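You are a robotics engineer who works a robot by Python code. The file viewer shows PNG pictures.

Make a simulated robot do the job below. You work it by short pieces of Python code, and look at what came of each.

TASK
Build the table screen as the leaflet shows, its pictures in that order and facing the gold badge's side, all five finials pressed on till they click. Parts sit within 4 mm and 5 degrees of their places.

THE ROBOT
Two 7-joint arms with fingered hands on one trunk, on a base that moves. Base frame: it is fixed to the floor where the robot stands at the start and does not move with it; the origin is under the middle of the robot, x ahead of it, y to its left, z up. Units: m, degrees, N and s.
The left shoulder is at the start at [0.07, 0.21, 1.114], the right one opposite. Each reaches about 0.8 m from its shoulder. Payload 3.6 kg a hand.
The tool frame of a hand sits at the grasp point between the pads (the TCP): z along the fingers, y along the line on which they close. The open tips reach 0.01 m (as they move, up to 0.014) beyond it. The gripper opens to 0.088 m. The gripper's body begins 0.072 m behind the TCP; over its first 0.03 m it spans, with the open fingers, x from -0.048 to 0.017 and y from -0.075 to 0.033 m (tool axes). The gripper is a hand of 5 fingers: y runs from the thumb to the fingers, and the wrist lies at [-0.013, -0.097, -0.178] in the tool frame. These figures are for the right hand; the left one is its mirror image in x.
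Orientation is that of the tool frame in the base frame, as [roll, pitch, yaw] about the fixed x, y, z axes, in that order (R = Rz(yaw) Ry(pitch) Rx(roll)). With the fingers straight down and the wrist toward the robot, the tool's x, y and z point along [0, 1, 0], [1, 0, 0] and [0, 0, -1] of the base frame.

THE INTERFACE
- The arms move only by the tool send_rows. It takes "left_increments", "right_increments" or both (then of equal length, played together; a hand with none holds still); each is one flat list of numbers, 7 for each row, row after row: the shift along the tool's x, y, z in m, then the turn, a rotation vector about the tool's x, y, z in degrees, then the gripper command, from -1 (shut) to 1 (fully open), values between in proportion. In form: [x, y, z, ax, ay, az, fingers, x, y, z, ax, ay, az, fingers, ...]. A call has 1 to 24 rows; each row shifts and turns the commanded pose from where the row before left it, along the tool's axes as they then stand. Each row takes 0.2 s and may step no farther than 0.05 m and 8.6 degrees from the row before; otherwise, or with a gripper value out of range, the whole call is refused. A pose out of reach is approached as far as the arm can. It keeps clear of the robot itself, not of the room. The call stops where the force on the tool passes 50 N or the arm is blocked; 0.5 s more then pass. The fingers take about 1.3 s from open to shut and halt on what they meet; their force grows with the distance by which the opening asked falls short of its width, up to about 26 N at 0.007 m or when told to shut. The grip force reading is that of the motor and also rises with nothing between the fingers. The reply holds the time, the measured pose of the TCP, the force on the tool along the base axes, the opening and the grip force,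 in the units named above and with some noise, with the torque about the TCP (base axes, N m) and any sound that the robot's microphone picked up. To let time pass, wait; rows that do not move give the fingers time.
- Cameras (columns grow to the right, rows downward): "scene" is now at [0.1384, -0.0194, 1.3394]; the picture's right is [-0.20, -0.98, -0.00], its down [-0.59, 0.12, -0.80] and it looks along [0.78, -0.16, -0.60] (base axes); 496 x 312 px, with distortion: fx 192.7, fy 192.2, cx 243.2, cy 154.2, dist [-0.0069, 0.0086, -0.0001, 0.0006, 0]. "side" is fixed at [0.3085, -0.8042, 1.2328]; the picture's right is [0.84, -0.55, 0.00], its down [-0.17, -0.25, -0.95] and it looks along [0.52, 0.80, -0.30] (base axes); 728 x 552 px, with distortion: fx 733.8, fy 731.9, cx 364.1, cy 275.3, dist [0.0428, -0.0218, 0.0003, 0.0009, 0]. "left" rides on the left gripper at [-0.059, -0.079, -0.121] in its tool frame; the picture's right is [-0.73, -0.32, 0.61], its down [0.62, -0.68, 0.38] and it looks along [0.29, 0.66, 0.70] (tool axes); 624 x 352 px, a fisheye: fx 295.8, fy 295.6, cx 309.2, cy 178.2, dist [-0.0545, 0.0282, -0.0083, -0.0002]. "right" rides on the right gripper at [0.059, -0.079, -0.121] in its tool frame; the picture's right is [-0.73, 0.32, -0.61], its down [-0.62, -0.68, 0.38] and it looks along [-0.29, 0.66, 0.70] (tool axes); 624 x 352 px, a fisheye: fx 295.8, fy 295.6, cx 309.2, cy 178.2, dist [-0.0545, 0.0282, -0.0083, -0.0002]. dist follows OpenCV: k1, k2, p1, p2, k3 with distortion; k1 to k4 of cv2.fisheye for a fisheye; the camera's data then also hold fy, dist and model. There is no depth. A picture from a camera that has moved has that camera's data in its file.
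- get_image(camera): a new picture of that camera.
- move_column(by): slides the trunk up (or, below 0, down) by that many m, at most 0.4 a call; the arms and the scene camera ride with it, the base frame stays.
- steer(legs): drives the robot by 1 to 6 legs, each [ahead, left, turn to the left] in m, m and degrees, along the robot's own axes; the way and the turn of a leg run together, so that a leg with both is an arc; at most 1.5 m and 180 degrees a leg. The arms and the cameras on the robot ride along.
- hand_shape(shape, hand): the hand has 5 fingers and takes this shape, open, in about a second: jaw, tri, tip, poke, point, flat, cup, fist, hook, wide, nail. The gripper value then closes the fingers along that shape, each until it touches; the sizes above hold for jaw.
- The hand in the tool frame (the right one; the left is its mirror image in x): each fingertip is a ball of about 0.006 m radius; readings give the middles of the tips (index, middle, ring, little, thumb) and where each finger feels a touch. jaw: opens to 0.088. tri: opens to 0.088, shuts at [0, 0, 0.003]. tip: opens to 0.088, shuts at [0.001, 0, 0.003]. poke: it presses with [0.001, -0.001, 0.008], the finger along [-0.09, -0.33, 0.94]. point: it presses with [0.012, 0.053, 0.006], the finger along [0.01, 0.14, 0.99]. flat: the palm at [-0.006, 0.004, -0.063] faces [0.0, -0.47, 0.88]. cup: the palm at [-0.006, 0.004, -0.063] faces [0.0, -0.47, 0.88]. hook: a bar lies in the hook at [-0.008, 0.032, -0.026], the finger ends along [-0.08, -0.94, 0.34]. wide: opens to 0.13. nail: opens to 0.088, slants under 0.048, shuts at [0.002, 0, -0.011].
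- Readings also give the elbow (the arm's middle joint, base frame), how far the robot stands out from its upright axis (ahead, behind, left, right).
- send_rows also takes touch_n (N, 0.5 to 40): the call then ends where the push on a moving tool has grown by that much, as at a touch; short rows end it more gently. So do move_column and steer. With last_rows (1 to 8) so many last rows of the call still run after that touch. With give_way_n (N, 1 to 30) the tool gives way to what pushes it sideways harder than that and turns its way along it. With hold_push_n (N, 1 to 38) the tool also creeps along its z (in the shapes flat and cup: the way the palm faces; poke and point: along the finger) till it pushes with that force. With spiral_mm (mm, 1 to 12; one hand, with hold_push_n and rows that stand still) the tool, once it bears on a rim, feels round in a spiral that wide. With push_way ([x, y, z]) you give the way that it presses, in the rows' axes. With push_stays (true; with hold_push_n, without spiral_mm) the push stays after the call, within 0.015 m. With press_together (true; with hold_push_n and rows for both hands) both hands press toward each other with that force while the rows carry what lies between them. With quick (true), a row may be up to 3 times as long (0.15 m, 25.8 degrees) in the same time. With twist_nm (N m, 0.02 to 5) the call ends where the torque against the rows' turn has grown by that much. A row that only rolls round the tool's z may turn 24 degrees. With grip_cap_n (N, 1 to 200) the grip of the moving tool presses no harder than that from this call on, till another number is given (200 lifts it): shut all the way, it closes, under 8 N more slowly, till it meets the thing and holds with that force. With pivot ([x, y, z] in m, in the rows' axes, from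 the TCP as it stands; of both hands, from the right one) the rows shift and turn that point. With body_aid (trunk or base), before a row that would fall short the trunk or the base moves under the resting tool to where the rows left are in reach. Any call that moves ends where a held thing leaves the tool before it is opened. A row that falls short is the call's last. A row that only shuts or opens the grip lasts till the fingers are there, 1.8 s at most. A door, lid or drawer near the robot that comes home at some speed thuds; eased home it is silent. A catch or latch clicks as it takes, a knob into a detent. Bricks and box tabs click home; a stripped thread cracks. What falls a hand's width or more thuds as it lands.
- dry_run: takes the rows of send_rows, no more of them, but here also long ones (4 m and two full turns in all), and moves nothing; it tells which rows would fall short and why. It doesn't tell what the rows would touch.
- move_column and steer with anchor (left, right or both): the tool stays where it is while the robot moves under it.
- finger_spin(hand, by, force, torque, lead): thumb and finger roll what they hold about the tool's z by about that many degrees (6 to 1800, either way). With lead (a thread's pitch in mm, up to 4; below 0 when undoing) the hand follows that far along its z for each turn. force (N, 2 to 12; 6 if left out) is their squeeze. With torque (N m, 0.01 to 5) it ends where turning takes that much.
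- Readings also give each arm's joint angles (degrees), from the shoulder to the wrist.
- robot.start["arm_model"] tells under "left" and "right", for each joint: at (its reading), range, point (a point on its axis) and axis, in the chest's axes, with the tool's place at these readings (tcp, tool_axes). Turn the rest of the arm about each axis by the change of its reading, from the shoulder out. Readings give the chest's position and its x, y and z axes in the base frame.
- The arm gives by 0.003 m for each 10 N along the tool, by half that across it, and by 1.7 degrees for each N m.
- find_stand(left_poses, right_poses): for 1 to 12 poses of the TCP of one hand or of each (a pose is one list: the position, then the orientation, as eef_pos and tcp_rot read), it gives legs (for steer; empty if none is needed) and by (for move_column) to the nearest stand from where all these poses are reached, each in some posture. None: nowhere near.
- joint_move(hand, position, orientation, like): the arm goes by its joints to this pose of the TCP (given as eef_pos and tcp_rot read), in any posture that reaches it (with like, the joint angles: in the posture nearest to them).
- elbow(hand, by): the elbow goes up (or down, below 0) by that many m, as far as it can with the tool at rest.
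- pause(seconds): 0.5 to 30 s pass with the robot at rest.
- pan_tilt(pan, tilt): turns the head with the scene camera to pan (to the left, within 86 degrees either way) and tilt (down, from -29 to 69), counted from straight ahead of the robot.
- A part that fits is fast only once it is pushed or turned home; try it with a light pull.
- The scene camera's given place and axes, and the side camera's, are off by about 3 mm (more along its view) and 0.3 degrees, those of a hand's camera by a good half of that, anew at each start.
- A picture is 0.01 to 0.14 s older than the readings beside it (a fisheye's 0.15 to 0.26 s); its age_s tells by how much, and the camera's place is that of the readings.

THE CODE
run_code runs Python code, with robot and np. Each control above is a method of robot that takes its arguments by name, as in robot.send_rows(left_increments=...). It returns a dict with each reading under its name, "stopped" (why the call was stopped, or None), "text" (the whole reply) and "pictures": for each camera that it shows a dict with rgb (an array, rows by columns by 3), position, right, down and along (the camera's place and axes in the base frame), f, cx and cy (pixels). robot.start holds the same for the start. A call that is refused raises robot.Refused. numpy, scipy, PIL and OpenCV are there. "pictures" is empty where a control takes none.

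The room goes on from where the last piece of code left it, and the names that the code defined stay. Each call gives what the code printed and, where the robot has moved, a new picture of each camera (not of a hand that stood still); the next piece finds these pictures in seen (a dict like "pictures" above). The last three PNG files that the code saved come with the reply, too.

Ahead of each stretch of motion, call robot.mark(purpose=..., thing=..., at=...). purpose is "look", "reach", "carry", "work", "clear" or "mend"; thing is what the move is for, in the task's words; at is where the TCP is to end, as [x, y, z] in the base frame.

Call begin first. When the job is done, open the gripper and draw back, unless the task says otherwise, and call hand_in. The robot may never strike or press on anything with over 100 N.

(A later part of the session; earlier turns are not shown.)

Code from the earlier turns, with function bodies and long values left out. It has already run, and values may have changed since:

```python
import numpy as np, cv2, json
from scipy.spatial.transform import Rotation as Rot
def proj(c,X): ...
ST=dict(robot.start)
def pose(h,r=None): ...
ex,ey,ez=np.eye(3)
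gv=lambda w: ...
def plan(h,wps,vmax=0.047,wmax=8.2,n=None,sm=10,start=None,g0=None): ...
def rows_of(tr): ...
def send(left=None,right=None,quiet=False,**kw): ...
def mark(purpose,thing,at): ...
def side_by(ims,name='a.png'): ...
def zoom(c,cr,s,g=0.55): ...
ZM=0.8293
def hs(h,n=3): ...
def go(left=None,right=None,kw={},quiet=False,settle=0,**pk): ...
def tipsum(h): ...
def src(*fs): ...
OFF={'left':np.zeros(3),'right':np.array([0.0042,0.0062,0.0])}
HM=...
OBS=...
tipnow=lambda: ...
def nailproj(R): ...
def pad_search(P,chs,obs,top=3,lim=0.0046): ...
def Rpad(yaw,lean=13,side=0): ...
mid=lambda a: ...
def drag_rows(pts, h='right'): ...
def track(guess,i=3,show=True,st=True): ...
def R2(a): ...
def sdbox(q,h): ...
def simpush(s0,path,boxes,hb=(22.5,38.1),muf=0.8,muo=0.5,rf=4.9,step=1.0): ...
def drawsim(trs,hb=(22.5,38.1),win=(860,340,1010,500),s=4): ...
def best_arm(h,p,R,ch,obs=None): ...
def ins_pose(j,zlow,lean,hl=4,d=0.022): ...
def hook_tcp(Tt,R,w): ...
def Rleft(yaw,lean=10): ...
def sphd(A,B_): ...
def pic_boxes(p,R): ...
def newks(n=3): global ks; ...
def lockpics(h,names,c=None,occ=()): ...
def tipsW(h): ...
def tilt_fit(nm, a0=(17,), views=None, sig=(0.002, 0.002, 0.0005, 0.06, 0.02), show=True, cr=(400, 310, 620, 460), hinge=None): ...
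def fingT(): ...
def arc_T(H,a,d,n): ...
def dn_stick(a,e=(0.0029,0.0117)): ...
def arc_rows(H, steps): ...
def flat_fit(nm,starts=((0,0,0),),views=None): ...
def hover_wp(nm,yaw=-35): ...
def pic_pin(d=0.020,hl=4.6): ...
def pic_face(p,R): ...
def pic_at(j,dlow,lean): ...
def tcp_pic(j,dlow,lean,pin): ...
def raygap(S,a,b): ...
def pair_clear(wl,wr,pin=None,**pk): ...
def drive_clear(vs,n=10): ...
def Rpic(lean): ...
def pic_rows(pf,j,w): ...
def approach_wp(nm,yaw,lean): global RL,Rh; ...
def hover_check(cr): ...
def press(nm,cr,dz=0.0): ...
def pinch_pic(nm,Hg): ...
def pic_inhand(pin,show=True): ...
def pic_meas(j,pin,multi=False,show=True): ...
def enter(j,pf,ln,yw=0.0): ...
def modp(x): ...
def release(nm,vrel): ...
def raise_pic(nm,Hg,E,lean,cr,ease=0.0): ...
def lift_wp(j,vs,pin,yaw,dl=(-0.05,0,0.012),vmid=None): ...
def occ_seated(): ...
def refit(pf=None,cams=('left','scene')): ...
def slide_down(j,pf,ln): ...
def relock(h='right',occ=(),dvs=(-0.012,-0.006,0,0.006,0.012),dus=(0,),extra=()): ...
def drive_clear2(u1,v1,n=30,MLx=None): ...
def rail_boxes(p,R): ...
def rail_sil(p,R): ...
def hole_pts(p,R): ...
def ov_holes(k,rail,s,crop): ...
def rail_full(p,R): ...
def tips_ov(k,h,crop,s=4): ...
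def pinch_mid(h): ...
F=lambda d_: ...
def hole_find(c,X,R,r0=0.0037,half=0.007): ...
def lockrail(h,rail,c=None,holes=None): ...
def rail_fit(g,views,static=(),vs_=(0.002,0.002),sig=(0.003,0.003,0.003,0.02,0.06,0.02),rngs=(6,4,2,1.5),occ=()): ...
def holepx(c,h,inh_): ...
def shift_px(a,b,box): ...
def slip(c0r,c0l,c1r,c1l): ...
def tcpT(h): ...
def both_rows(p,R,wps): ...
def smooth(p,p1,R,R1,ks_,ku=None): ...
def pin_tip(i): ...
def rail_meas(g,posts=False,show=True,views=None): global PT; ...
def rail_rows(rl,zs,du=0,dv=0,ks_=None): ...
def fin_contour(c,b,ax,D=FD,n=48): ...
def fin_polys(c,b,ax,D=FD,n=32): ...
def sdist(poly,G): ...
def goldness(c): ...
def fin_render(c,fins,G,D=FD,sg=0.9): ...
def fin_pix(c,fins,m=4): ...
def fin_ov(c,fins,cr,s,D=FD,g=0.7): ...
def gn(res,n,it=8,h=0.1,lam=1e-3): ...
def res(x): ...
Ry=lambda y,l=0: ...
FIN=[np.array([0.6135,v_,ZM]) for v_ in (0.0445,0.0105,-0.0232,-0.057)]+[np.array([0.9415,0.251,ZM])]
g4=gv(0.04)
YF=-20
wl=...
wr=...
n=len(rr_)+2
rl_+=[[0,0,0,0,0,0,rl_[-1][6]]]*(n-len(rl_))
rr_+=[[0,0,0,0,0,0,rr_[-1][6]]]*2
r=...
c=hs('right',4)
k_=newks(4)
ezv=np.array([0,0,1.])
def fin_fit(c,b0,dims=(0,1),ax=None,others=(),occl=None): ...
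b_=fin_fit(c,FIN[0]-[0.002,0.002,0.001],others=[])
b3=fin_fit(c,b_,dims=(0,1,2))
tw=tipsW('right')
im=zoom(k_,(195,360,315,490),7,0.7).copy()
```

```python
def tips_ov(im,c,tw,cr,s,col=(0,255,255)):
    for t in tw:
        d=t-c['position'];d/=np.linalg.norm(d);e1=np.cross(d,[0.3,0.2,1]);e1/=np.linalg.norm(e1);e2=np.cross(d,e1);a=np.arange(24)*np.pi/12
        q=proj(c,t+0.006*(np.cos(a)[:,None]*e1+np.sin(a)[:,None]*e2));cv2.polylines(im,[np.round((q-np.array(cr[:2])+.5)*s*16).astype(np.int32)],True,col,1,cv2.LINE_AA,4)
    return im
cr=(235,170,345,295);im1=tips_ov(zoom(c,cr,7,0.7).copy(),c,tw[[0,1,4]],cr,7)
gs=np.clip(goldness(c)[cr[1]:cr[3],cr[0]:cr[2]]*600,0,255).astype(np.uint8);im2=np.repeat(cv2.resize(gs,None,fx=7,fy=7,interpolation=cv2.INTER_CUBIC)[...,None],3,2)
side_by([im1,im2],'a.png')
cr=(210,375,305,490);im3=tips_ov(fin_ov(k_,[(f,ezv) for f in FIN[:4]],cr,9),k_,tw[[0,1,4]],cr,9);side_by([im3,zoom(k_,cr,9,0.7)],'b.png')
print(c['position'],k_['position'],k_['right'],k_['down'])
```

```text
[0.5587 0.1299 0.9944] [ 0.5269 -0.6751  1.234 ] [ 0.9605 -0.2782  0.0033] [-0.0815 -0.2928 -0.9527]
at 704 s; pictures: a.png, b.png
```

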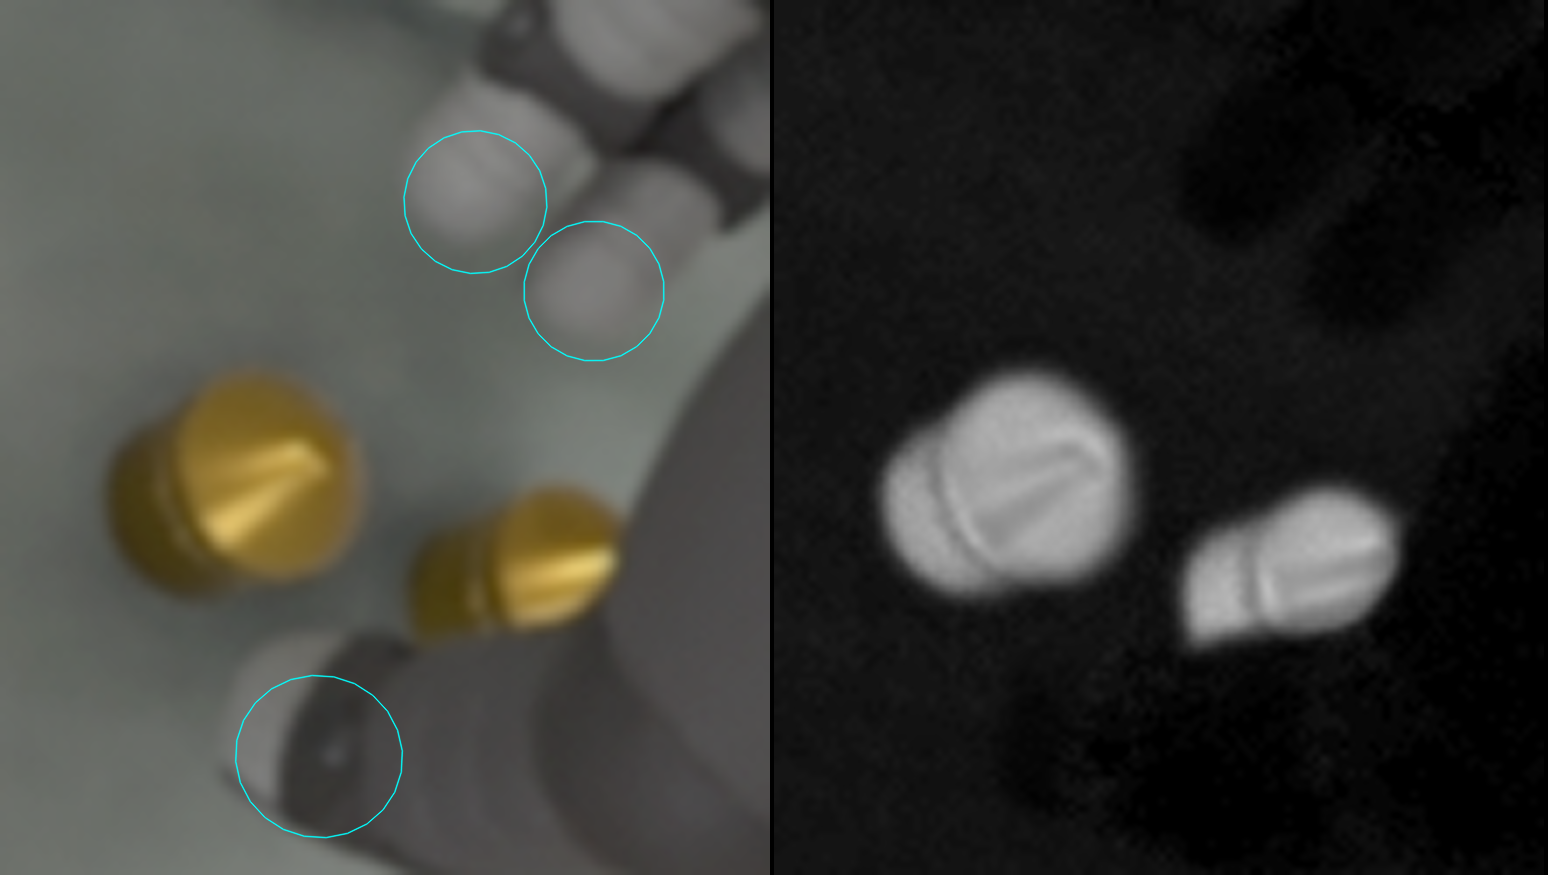

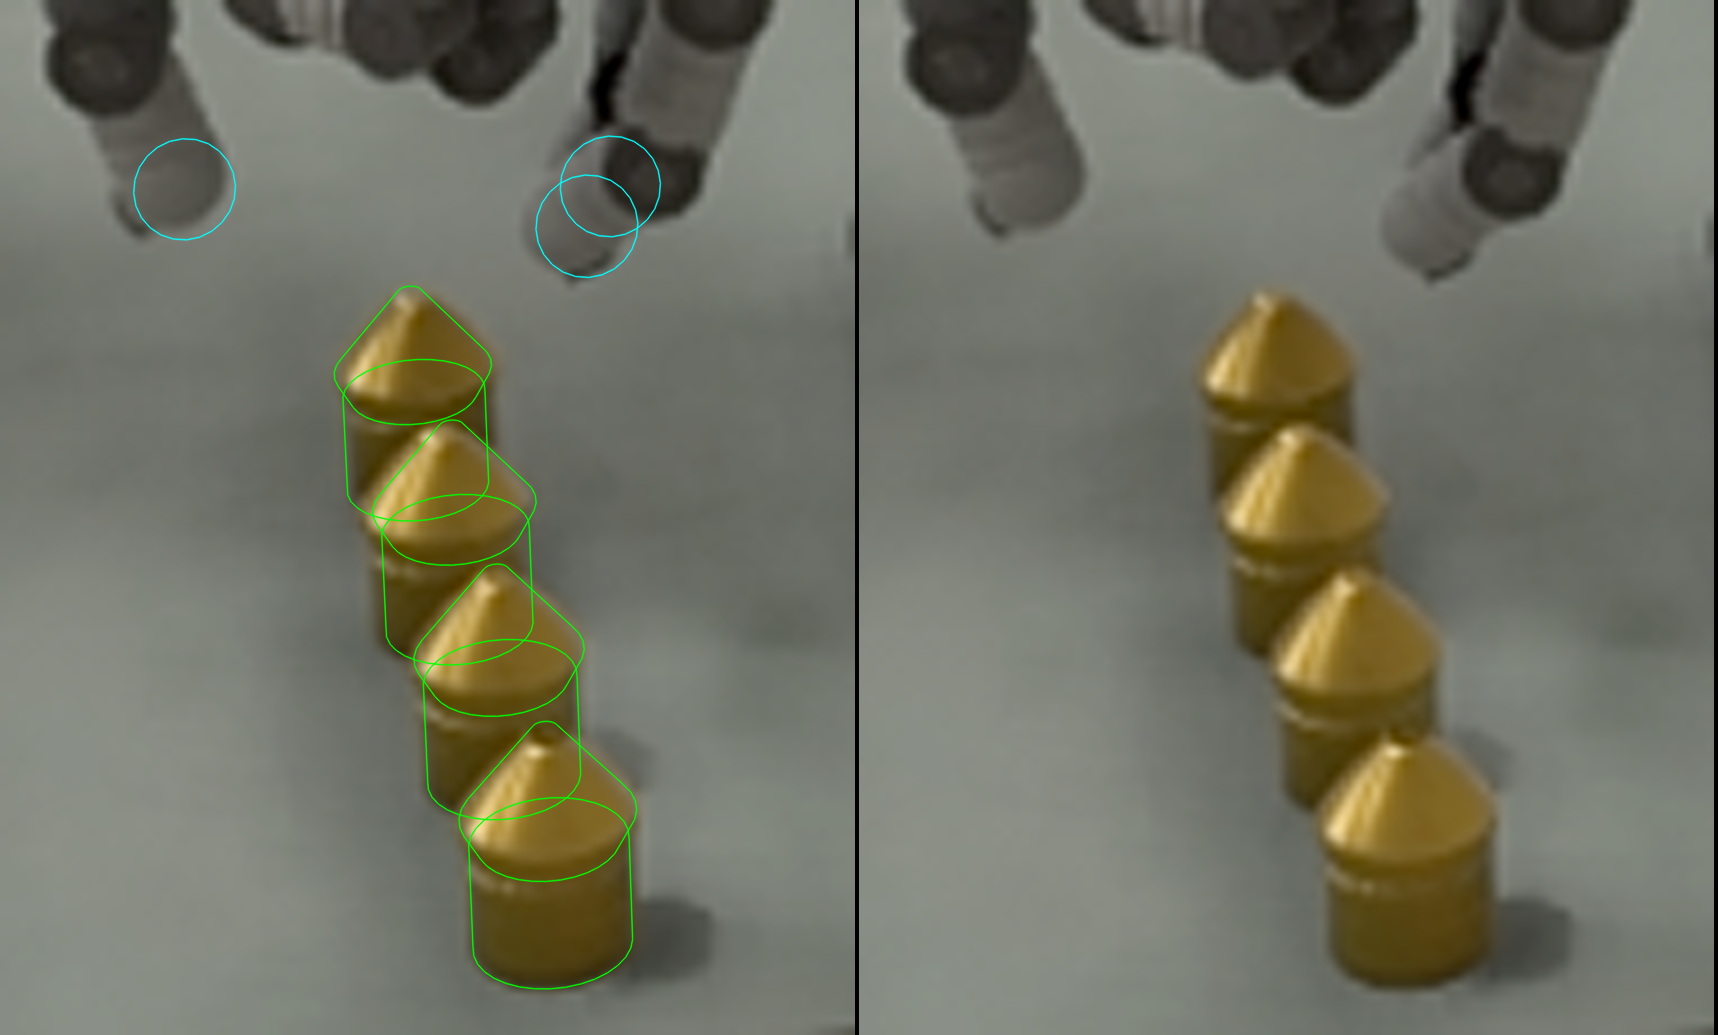

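```python
print(c['tcp'][0],pose('right')[0]);print(proj(c,b_+[0,0,0.0262]),proj(c,b3+[0,0,0.0262]))
# lathe profile model
PRF=np.array([[0.0085,0.0],[0.0085,0.0115],[0.0080,0.0128],[0.0094,0.0158],[0.0062,0.0215],[0.0012,0.0262]])
def fin_polys(c,b,ax,D=None,n=32):
    P_=PRF if D is None or isinstance(D,dict) else D
    e1=np.cross(ax,ex);e1/=np.linalg.norm(e1);e2=np.cross(ax,e1);a=np.arange(n)*2*np.pi/n;ring=np.cos(a)[:,None]*e1+np.sin(a)[:,None]*e2;o=[]
    for idx in ((0,1,2),(2,3,4,5)):
        q=proj(c,np.vstack([b+ax*P_[i,1]+ring*P_[i,0] for i in idx])).astype(np.float32);o.append(q[cv2.convexHull(q,returnPoints=False)[:,0]].astype(float))
    return o
tgf=lambda s,hi=0.29:np.clip((s-.035)/(hi-.035),0,1)
print(goldness(k_)[470:478,266:276].round(2),goldness(c)[228:240,268:280].round(2).mean())
fs=[(f.copy(),ezv) for f in FIN[:4]]
G,s,d=fin_pix(k_,fs,4);hi=np.median(s[d<-2]);print(hi,np.median(s[d>3]))
def mk(x):
    P=PRF.copy();P[0,0]+=x[8]/1000;P[1,0]+=x[8]/1000;P[3,0]+=x[9]/1000;P[3,1]+=x[10]/1000;P[4,0]+=x[11]/1000;P[5,1]+=x[12]/1000
    return [(FIN[i]+np.r_[x[2*i:2*i+2],0]/1000,ezv) for i in range(4)],P
def res(x):
    f,P=mk(x);return np.r_[fin_render(k_,f,G,P)-tgf(s,hi*0.95),x[8:]*0.3,x[:8]*0.05]
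x=gn(res,13);print(x.round(2));f_,P_=mk(x);print(f_,P_)
side_by([fin_ov(k_,f_,cr,9,P_)],'b.png')
```

```text
[0.6126 0.045  0.8717] [0.6126 0.045  0.8717]
[282.5052 233.1078] [281.9516 233.2872]
[[0.32 0.29 0.29 0.27 0.28 0.29 0.29 0.3  0.32 0.31]
 [0.33 0.33 0.32 0.32 0.31 0.32 0.32 0.3  0.3  0.29]
 [0.31 0.31 0.3  0.3  0.3  0.3  0.3  0.29 0.29 0.28]
 [0.2  0.26 0.26 0.27 0.29 0.28 0.27 0.26 0.27 0.28]
 [0.27 0.28 0.27 0.27 0.28 0.28 0.29 0.28 0.29 0.28]
 [0.31 0.31 0.31 0.31 0.3  0.31 0.29 0.3  0.29 0.29]
 [0.31 0.3  0.31 0.31 0.31 0.3  0.3  0.3  0.3  0.29]
 [0.3  0.29 0.3  0.29 0.3  0.3  0.29 0.29 0.3  0.3 ]] 0.2757638888888889
0.2857142857142857 0.04245283018867924
[ 0.75  0.46 -1.02  0.04 -0.12  0.47  0.08 -0.13 -0.05  0.05 -1.03 -0.93 -1.2 ]
[(array([0.6142, 0.045 , 0.8293]), array([0., 0., 1.])), (array([0.6125, 0.0105, 0.8293]), array([0., 0., 1.])), (array([ 0.6134, -0.0227,  0.8293]), array([0., 0., 1.])), (array([ 0.6136, -0.0571,  0.8293]), array([0., 0., 1.]))] [[0.0085 0.    ]
 [0.0085 0.0115]
 [0.008  0.0128]
 [0.0095 0.0148]
 [0.0053 0.0215]
 [0.0012 0.025 ]]
at 704 s; pictures: b.png
```

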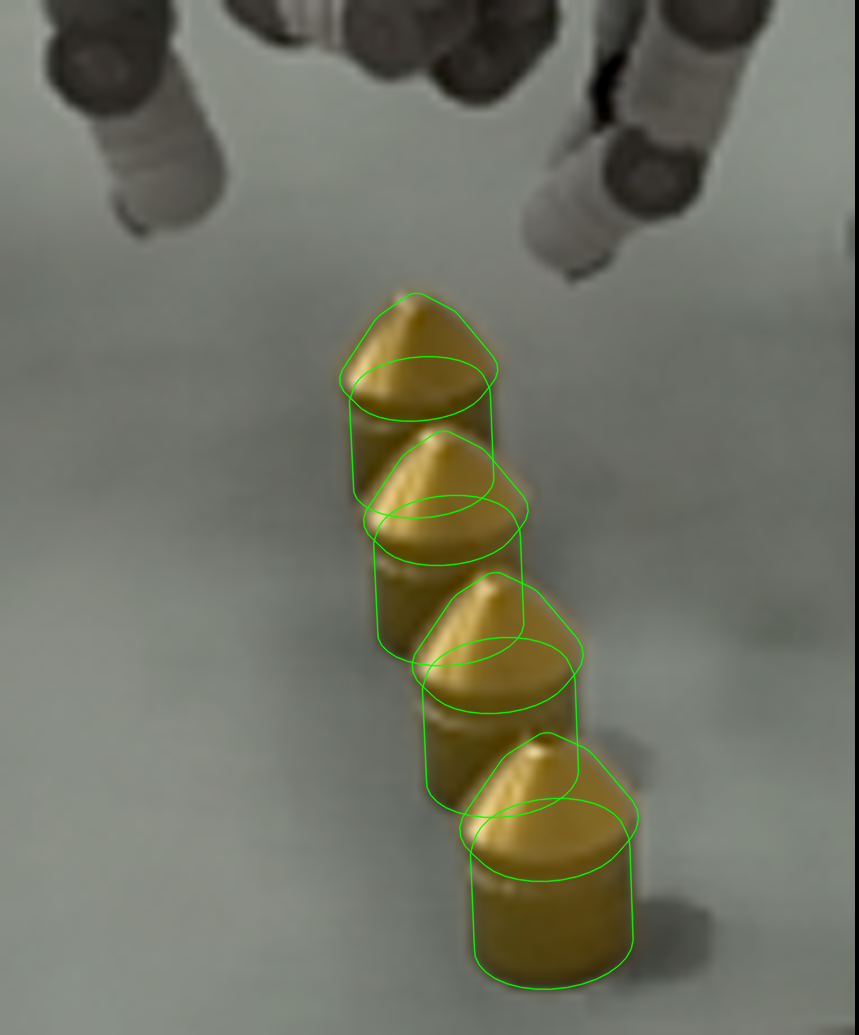

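```python
PRF=P_.copy()
for i in range(4):FIN[i]=f_[i][0]
def fin_fit(c,b0,dims=(0,1),ax=None,others=(),occl=None,ms=(14,5,4)):
    ax=ezv if ax is None else ax
    b=np.array(b0,float).copy()
    for m in ms:
        G,s,d=fin_pix(c,[(b,ax)],m);tg=tgf(s,0.28)
        if occl is not None:kk=occl(G);G,tg=G[kk],tg[kk]
        E=np.eye(3)[list(dims)]
        x=gn(lambda x:fin_render(c,[(b+x@E/1000,ax)]+list(others),G,sg=2.5 if m>10 else 0.9)-tg,len(dims),it=6);b=b+x@E/1000
    return b
b_=fin_fit(c,FIN[0]+[0.004,0.002,-0.001]);print(b_,gn.cost)
b3=fin_fit(c,b_,dims=(0,1,2),ms=(5,4));print(b3,gn.cost)
b1=fin_fit(c,FIN[1]+b3-FIN[0],occl=lambda G:(G[:,0]<321)&(G[:,1]<258),ms=(5,4));print(b1,b1-FIN[1],b3-FIN[0],gn.cost)
side_by([fin_ov(c,[(b3,ezv),(b1,ezv)],(235,170,345,295),8)])
```

```text
[0.6184 0.0463 0.8283] 126.37185504993406
[0.6207 0.0431 0.822 ] 92.67480203160571
[0.6187 0.0082 0.822 ] [ 0.0063 -0.0023 -0.0073] [ 0.0065 -0.0018 -0.0073] 40.924113208346135
at 704 s; pictures: a.png
```

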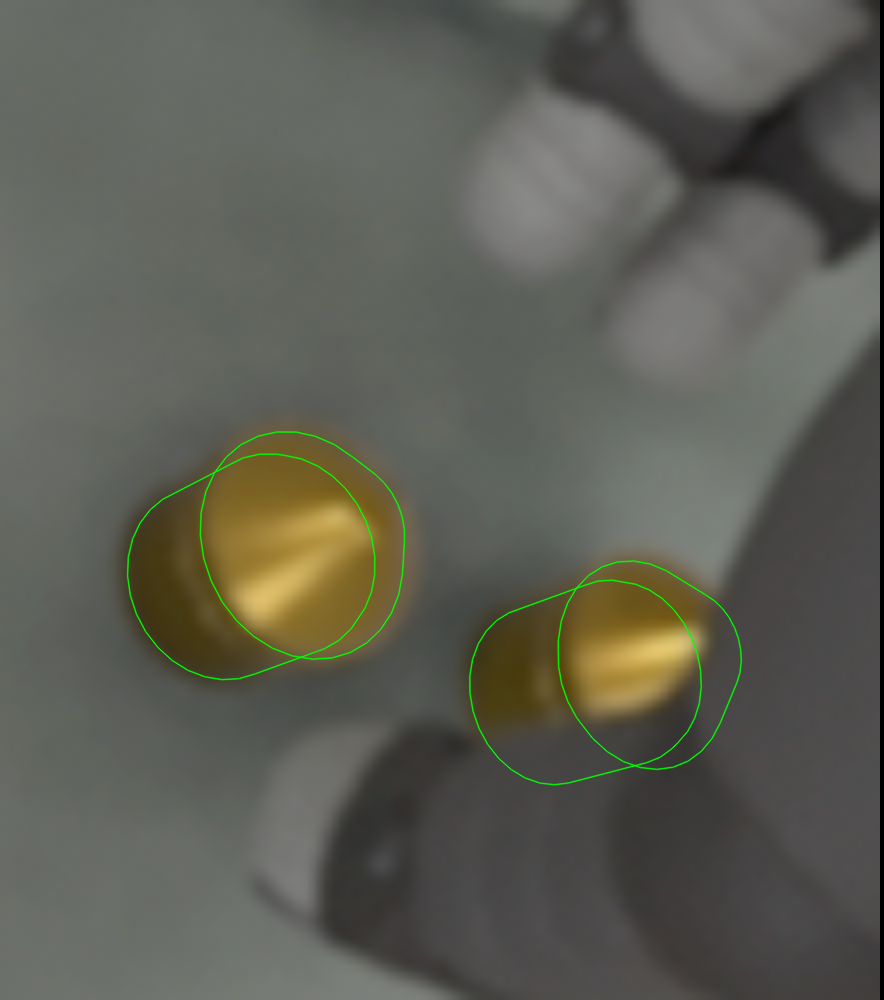

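```python
h='right';p,R=pose(h);pm=pinch_mid(h)-p;print(pm)
tgt=np.array([0.6166,0.0455,ZM+0.0105])-[pm[0],pm[1],0]
mark('reach','first finial',tgt)
r=go(right=[(np.r_[tgt[:2],p[2]-0.012],Ry(YF),gv(.032),0.3),(tgt,Ry(YF),gv(.032),0.25)],kw=dict(touch_n=2.5),settle=2)
tipsum(h);c=hs('right',3);k_=newks(3);tw=tipsW(h)
cr=(235,170,375,325);cs=(205,385,300,470)
side_by([tips_ov(zoom(c,cr,6,0.7).copy(),c,tw[[0,1,4]],cr,6),tips_ov(zoom(k_,cs,9,0.7).copy(),k_,tw[[0,1,4]],cs,9)])
```

```text
[-0.0006  0.0002 -0.0038]
t=706.0 stop=None
 r p=[0.6172 0.0457 0.8414] y=[ 0.938 -0.345  0.   ] z=[-0.001 -0.002 -1.   ] F=[0.5 0.3 0.2] w=0.0305 gf=0  el=[0.29 0.2  1.15] q=115 99 -141 74 98 -27 -7
 {'right_mean force': [0.02, -0.73, -0.26]}
706.0 idx [ 6.1 22.7  4.1] mid [-6.5 22.4  3.4] th [  0.2 -23.1   3.1] w 30.5 gf 0.0
at 706 s; pictures: scene, right, side, a.png
```

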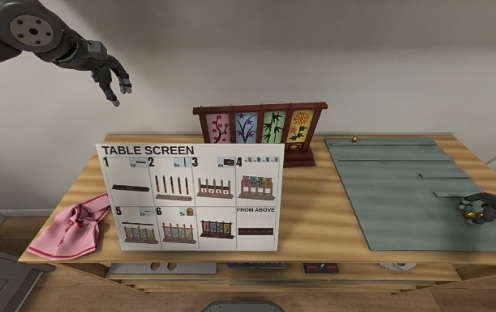

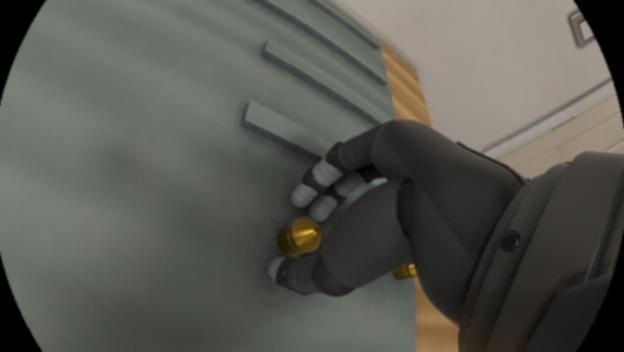

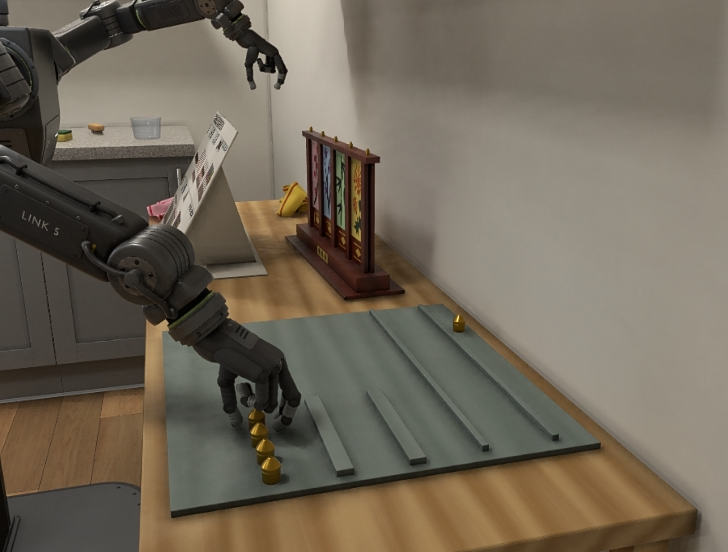

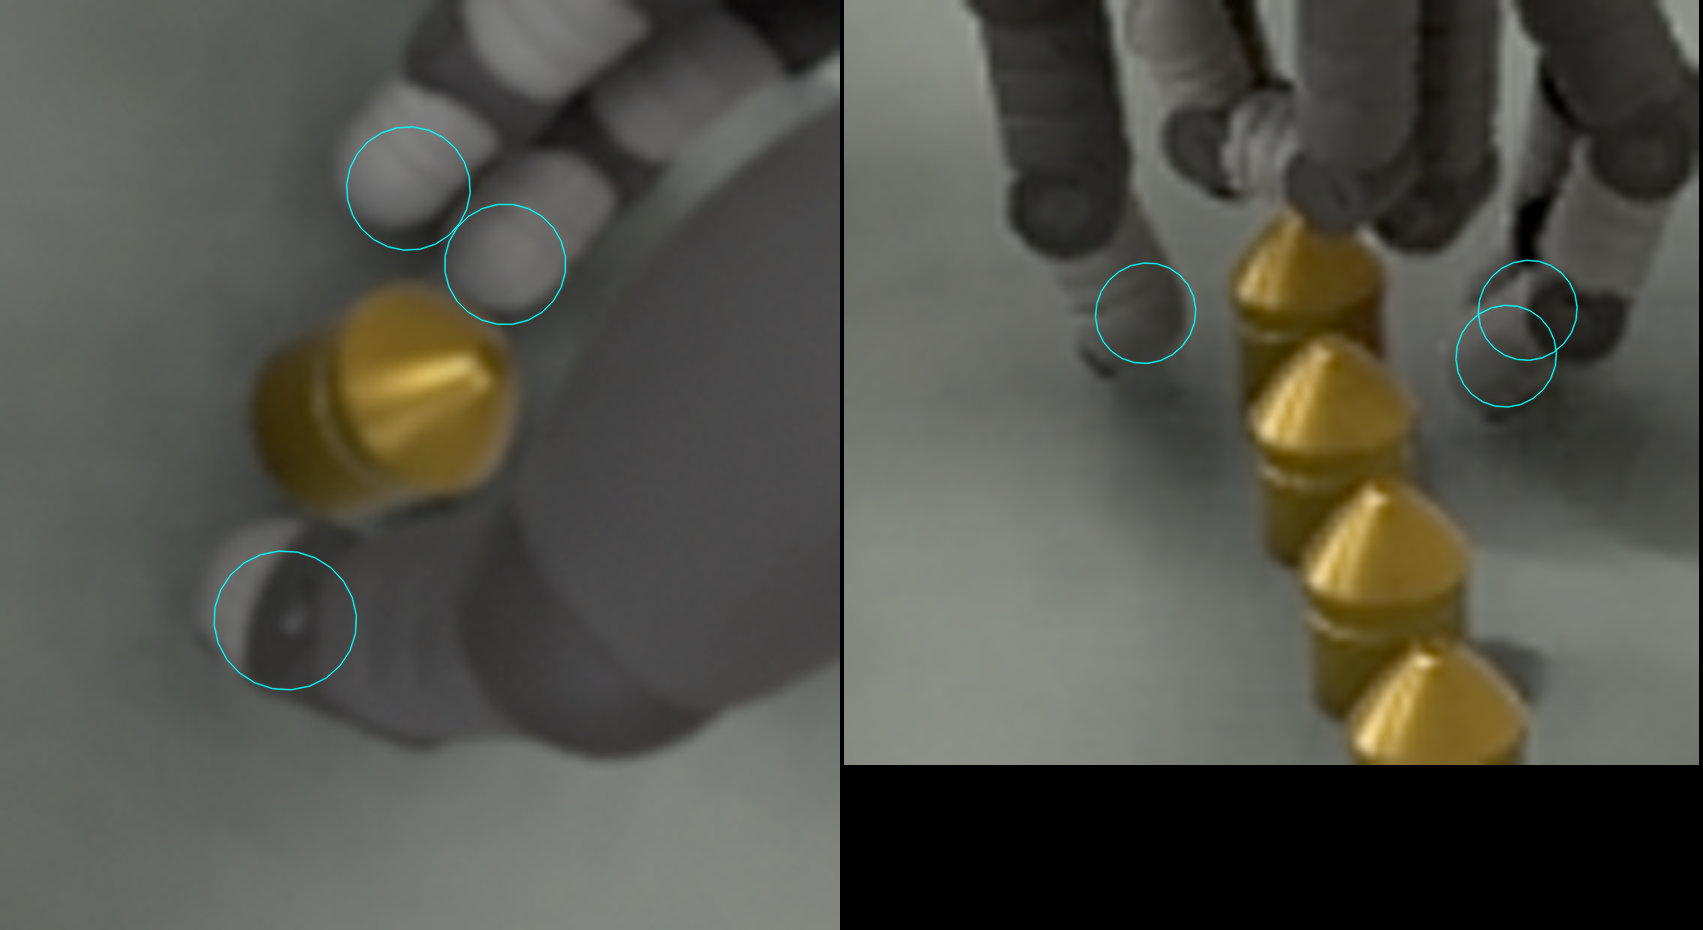

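```python
b_=fin_fit(c,[0.6175,0.046,0.8283],ms=(6,4));print(b_,gn.cost)
p,R=pose(h);print('tool frame',R.T@(b_-p)*1000, 'pinch',R.T@(pinch_mid(h)-p)*1000)
print(proj(c,b_+[0,0,.025]))
side_by([fin_ov(c,[(b_,ezv)],(255,190,345,290),9)])
```

```text
[0.6178 0.0446 0.8283] 148.5100850640032
tool frame [-0.7332  0.9273 13.1013] pinch [ 0.    -0.275  3.425]
[316.7439 229.7083]
at 706 s; pictures: a.png
```

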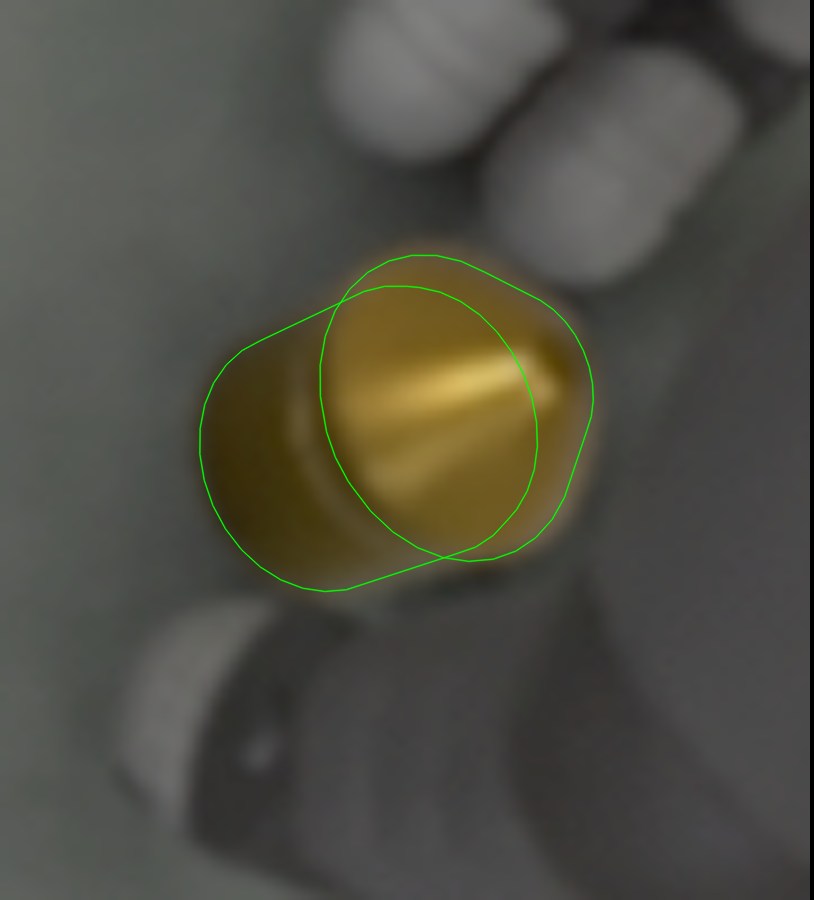

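```python
r=send(right=[[0,-0.0002,0.0015,0,0,0,gv(.026)],[0,0,0,0,0,0,-1]]+[[0,0,0,0,0,0,-1]]*2,grip_cap_n=18)
tipsum(h);print(ST['right_touch']);c=hs('right',3);k_=newks(3);tw=tipsW(h)
b_=fin_fit(c,[0.6175,0.045,0.8283],ms=(6,4));p,R=pose(h);print('tool frame',R.T@(b_-p)*1000, 'pinch',R.T@(pinch_mid(h)-p)*1000)
cr=(245,175,365,315)
side_by([tips_ov(fin_ov(c,[(b_,ezv)],cr,6),c,tw[[0,1,4]],cr,6),tips_ov(fin_ov(k_,[(FIN[0],ezv)],cs,9),k_,tw[[0,1,4]],cs,9)])
```

```text
t=708.0 stop=None
 r p=[0.6164 0.0451 0.8386] y=[ 0.939 -0.344  0.002] z=[ 0.002 -0.001 -1.   ] F=[ 0.7 -0.7 -0.5] w=0.0075 gf=13 xx--x el=[0.29 0.2  1.15] q=114 98 -141 74 100 -26 -8
 {'right_mean force': [0.17, -0.25, 0.37]}
708.0 idx [7.6 8.1 2.3] mid [-7.1 12.2  3.8] th [  0.8 -10.8   2.2] w 7.5 gf 12.7
[[0.0048, 0.0065, 0.0039], [-0.0067, 0.0092, 0.0041], None, None, [0.0008, -0.0066, 0.0027]]
tool frame [-1.631   3.5588 10.3062] pinch [ 0.525 -0.325  2.625]
at 708 s; pictures: scene, right, side, a.png
```

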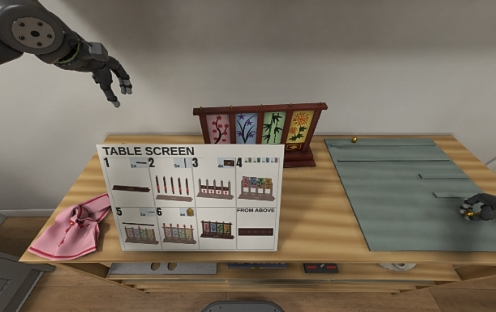

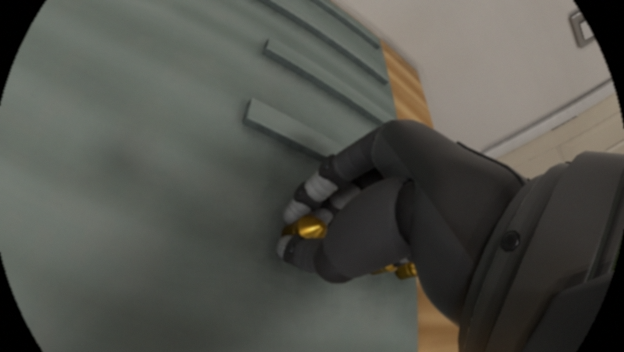

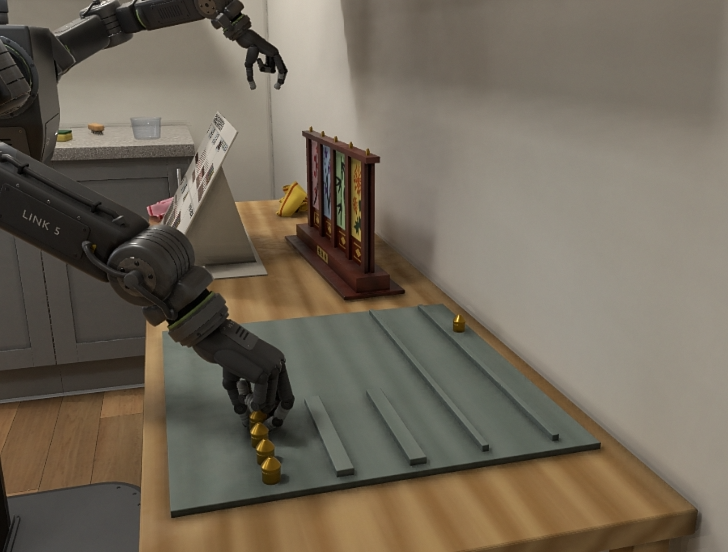

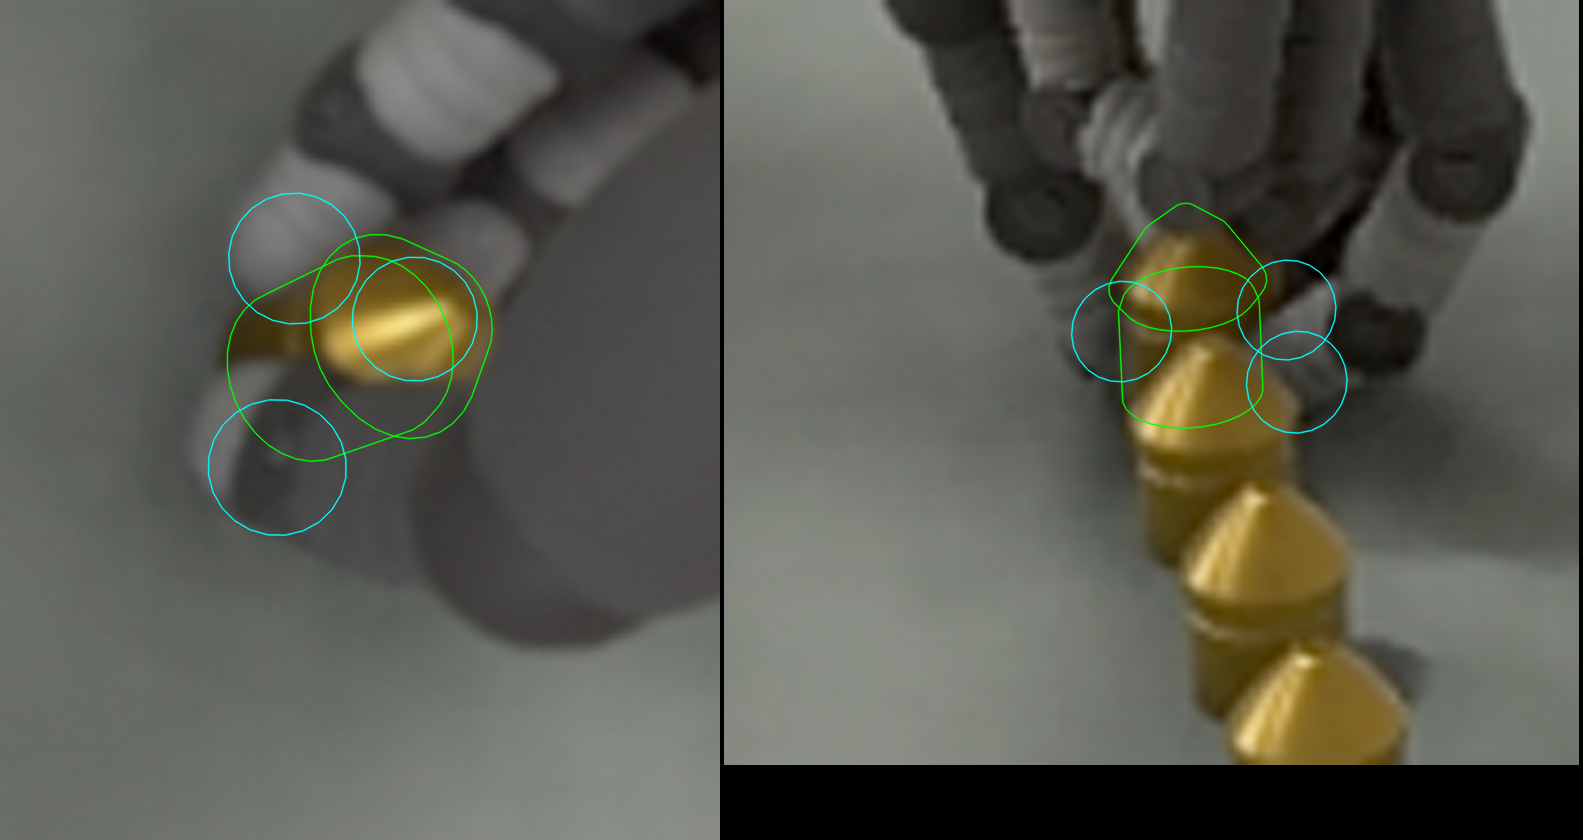

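```python
mark('carry','first finial',pin_tip(0)+[0,0,0.012])
p,R=pose(h);pk0=(p.copy(),R.copy())
r=go(right=[(p+[0,0,0.012],R,-1,0.3),(p+[0.002,0.008,0.055],R,-1,0.6)],settle=2)
def circ3(P):
    A=2*(P[:2,:2]-P[2,:2]);b=(P[:2,:2]**2).sum(1)-(P[2,:2]**2).sum();x=np.linalg.solve(A,b);return x,np.linalg.norm(P[2,:2]-x)
def tips_c(h='right'):
    t=np.array(ST[h+'_fingertips'])[[0,1,4]];x,r_=circ3(t);return np.r_[x,t[:,2].mean(),r_]
tipsum(h);print(ST['right_touch'],tips_c()*1000);c=hs('right',4);k_=newks(4);tw=tipsW(h);p,R=pose(h)
q=proj(k_,p).astype(int);cs=(q[0]-40,q[1]-35,q[0]+40,q[1]+35)
side_by([zoom(c,cr,7,0.6),zoom(k_,cs,11,0.6)])
```

```text
t=709.3 stop=None
 r p=[0.6183 0.0534 0.8934] y=[ 0.938 -0.345  0.002] z=[ 0.001 -0.002 -1.   ] F=[-0.1  1.   0.1] w=0.0064 gf=12 xx--x el=[0.27 0.2  1.15] q=103 102 -119 81 90 -36 -1
 {'right_mean force': [-0.26, -0.08, -0.03]}
709.3 idx [8.2 5.  3.2] mid [-5.7 11.   3.8] th [  0.8 -10.8   2.2] w 6.4 gf 12.2
[[0.0037, 0.0052, 0.0031], [-0.0062, 0.0092, 0.003], None, None, [0.0001, -0.0069, 0.0038]] [-2.1172  0.1992  3.0667 11.3795]
at 709 s; pictures: scene, right, side, a.png
```

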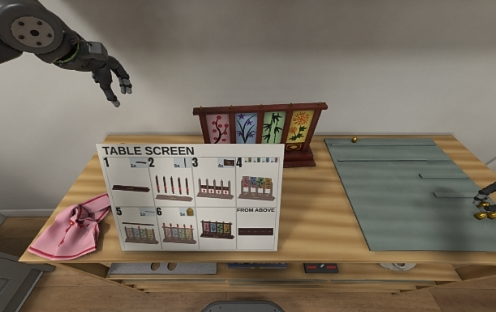

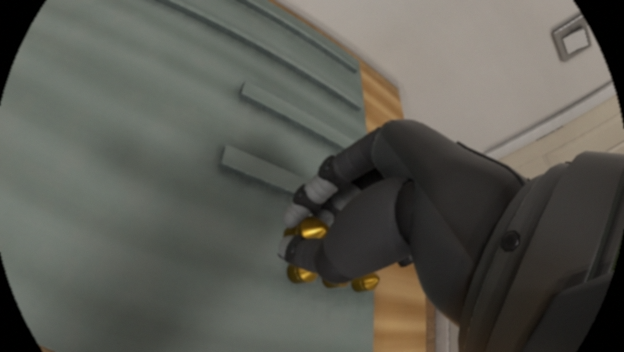

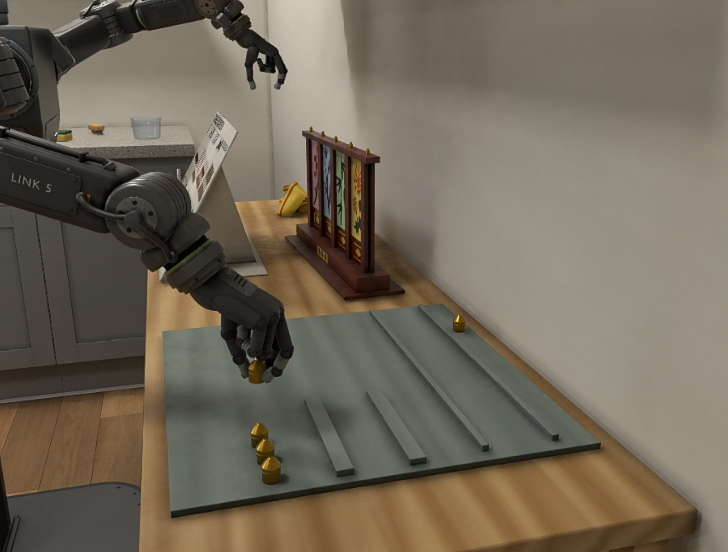

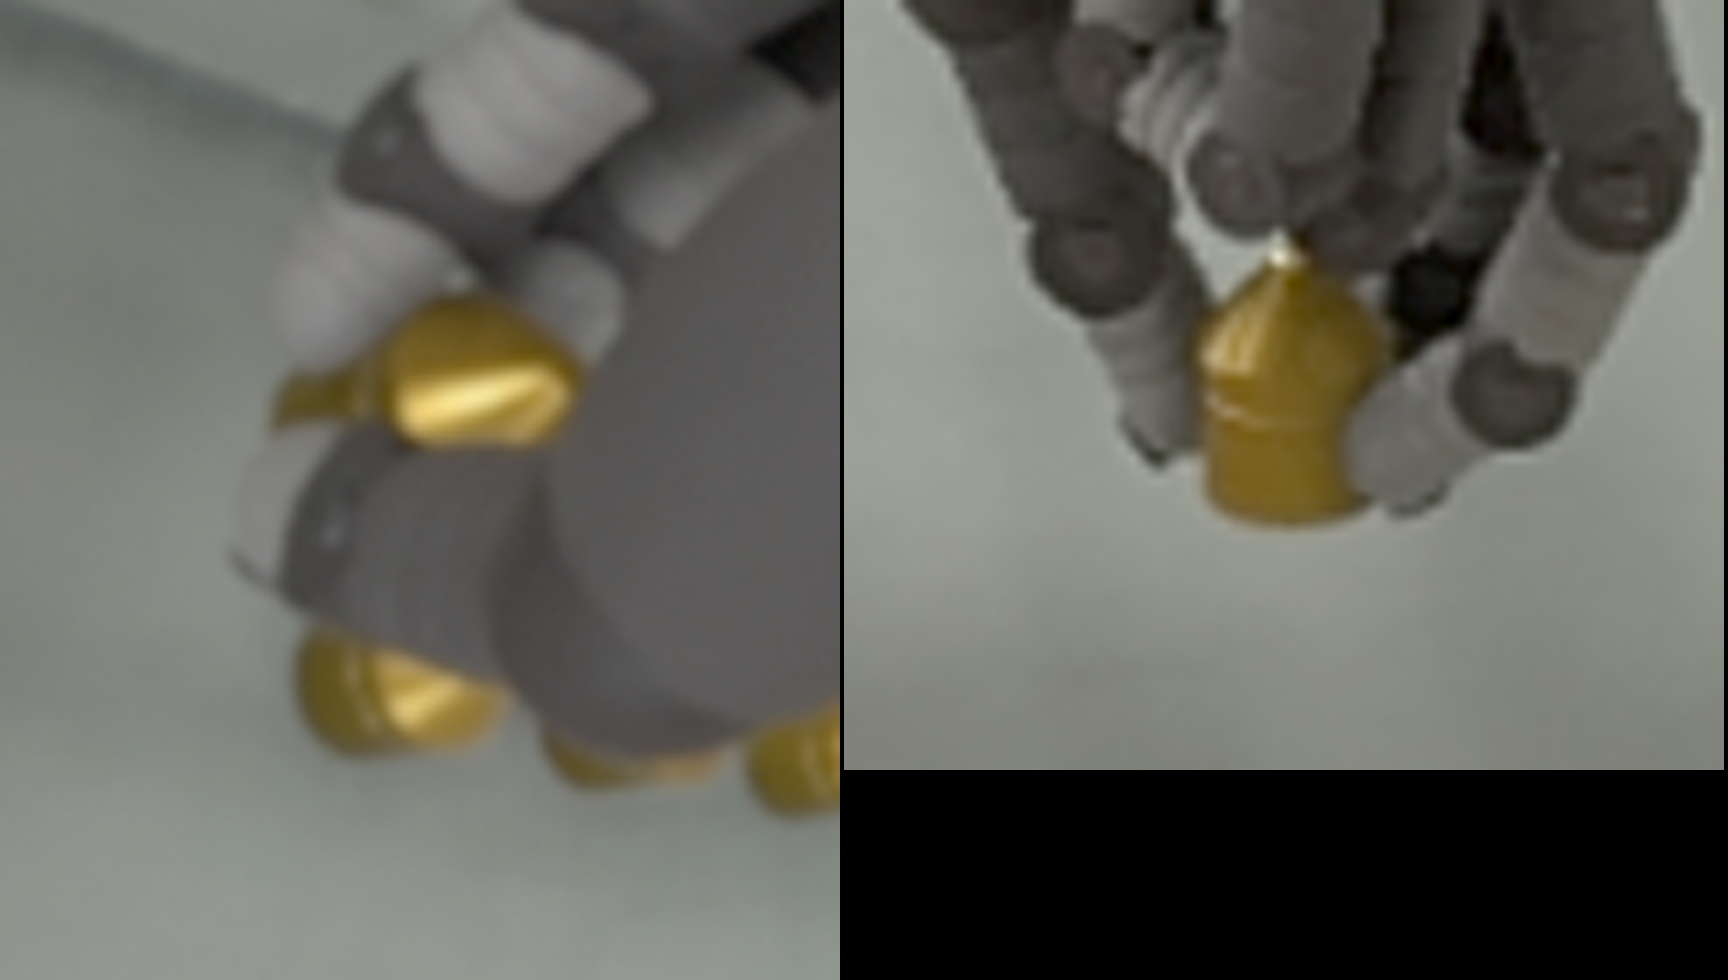

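```python
def polymask(G,polys):
    o=np.zeros(len(G),bool)
    for P in polys:o|=np.array([cv2.pointPolygonTest(np.array(P,np.float32),(float(a),float(b)),False)>=0 for a,b in G])
    return o
Zc=lambda P,cr,s,x0=0:[((a-x0)/s+cr[0]-.5,b/s+cr[1]-.5) for a,b in P]
occ_s=[Zc([(1335,450),(1350,390),(1395,340),(1500,330),(1500,540),(1380,520)],cs,11,844)]
occ_h=[Zc([(250,435),(330,415),(400,425),(420,440),(545,435),(575,390),(600,330),(840,300),(840,980),(200,980)],cr,7),Zc([(250,300),(270,365),(320,382),(360,365),(415,310),(440,285),(400,200)],cr,7)]
p,R=pose(h)
def fpose(x,p,R,b0):
    ax=R@Rot.from_rotvec([x[3],x[4],0],degrees=True).apply([0,0,-1.]);ctr=p+R@(b0+x[:3]/1000);return ctr-ax*0.008,ax
b0=np.array([-0.0022,0.0005,0.003]);sets=[]
for cc,oc in ((k_,occ_s),(c,occ_h)):
    G,s,d=fin_pix(cc,[fpose(np.zeros(5),p,R,b0)],9);kk=~polymask(G,oc);sets.append((cc,G[kk],tgf(s[kk],0.28)))
def res(x):
    b,ax=fpose(x*[1,1,1,3,3,1,1,1],p,R,b0)
    return np.r_[fin_render(k_,[(b+x[5:]/1000,ax)],sets[0][1])-sets[0][2],fin_render(c,[(b,ax)],sets[1][1],sg=1.3)-sets[1][2],x[:3]*0.25,(x[5:]-[-1.2,0,0.9])*0.25]
x=gn(res,8,it=12);print(x*[1,1,1,3,3,1,1,1],gn.cost);b,ax=fpose(x*[1,1,1,3,3,1,1,1],p,R,b0);print(R.T@(b-p)*1000,R.T@ax,ax)
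side_by([fin_ov(c,[(b,ax)],cr,7),fin_ov(k_,[(b+x[5:]/1000,ax)],cs,11)])
```

```text
[-0.8266  1.2402 -1.7364  1.2873  2.6833 -1.7957  0.0325  0.7152] 103.44066254210583
[-2.6522  1.5605  9.2528] [-0.0468  0.0225 -0.9987] [ 0.0039 -0.0494  0.9988]
at 709 s; pictures: a.png
```

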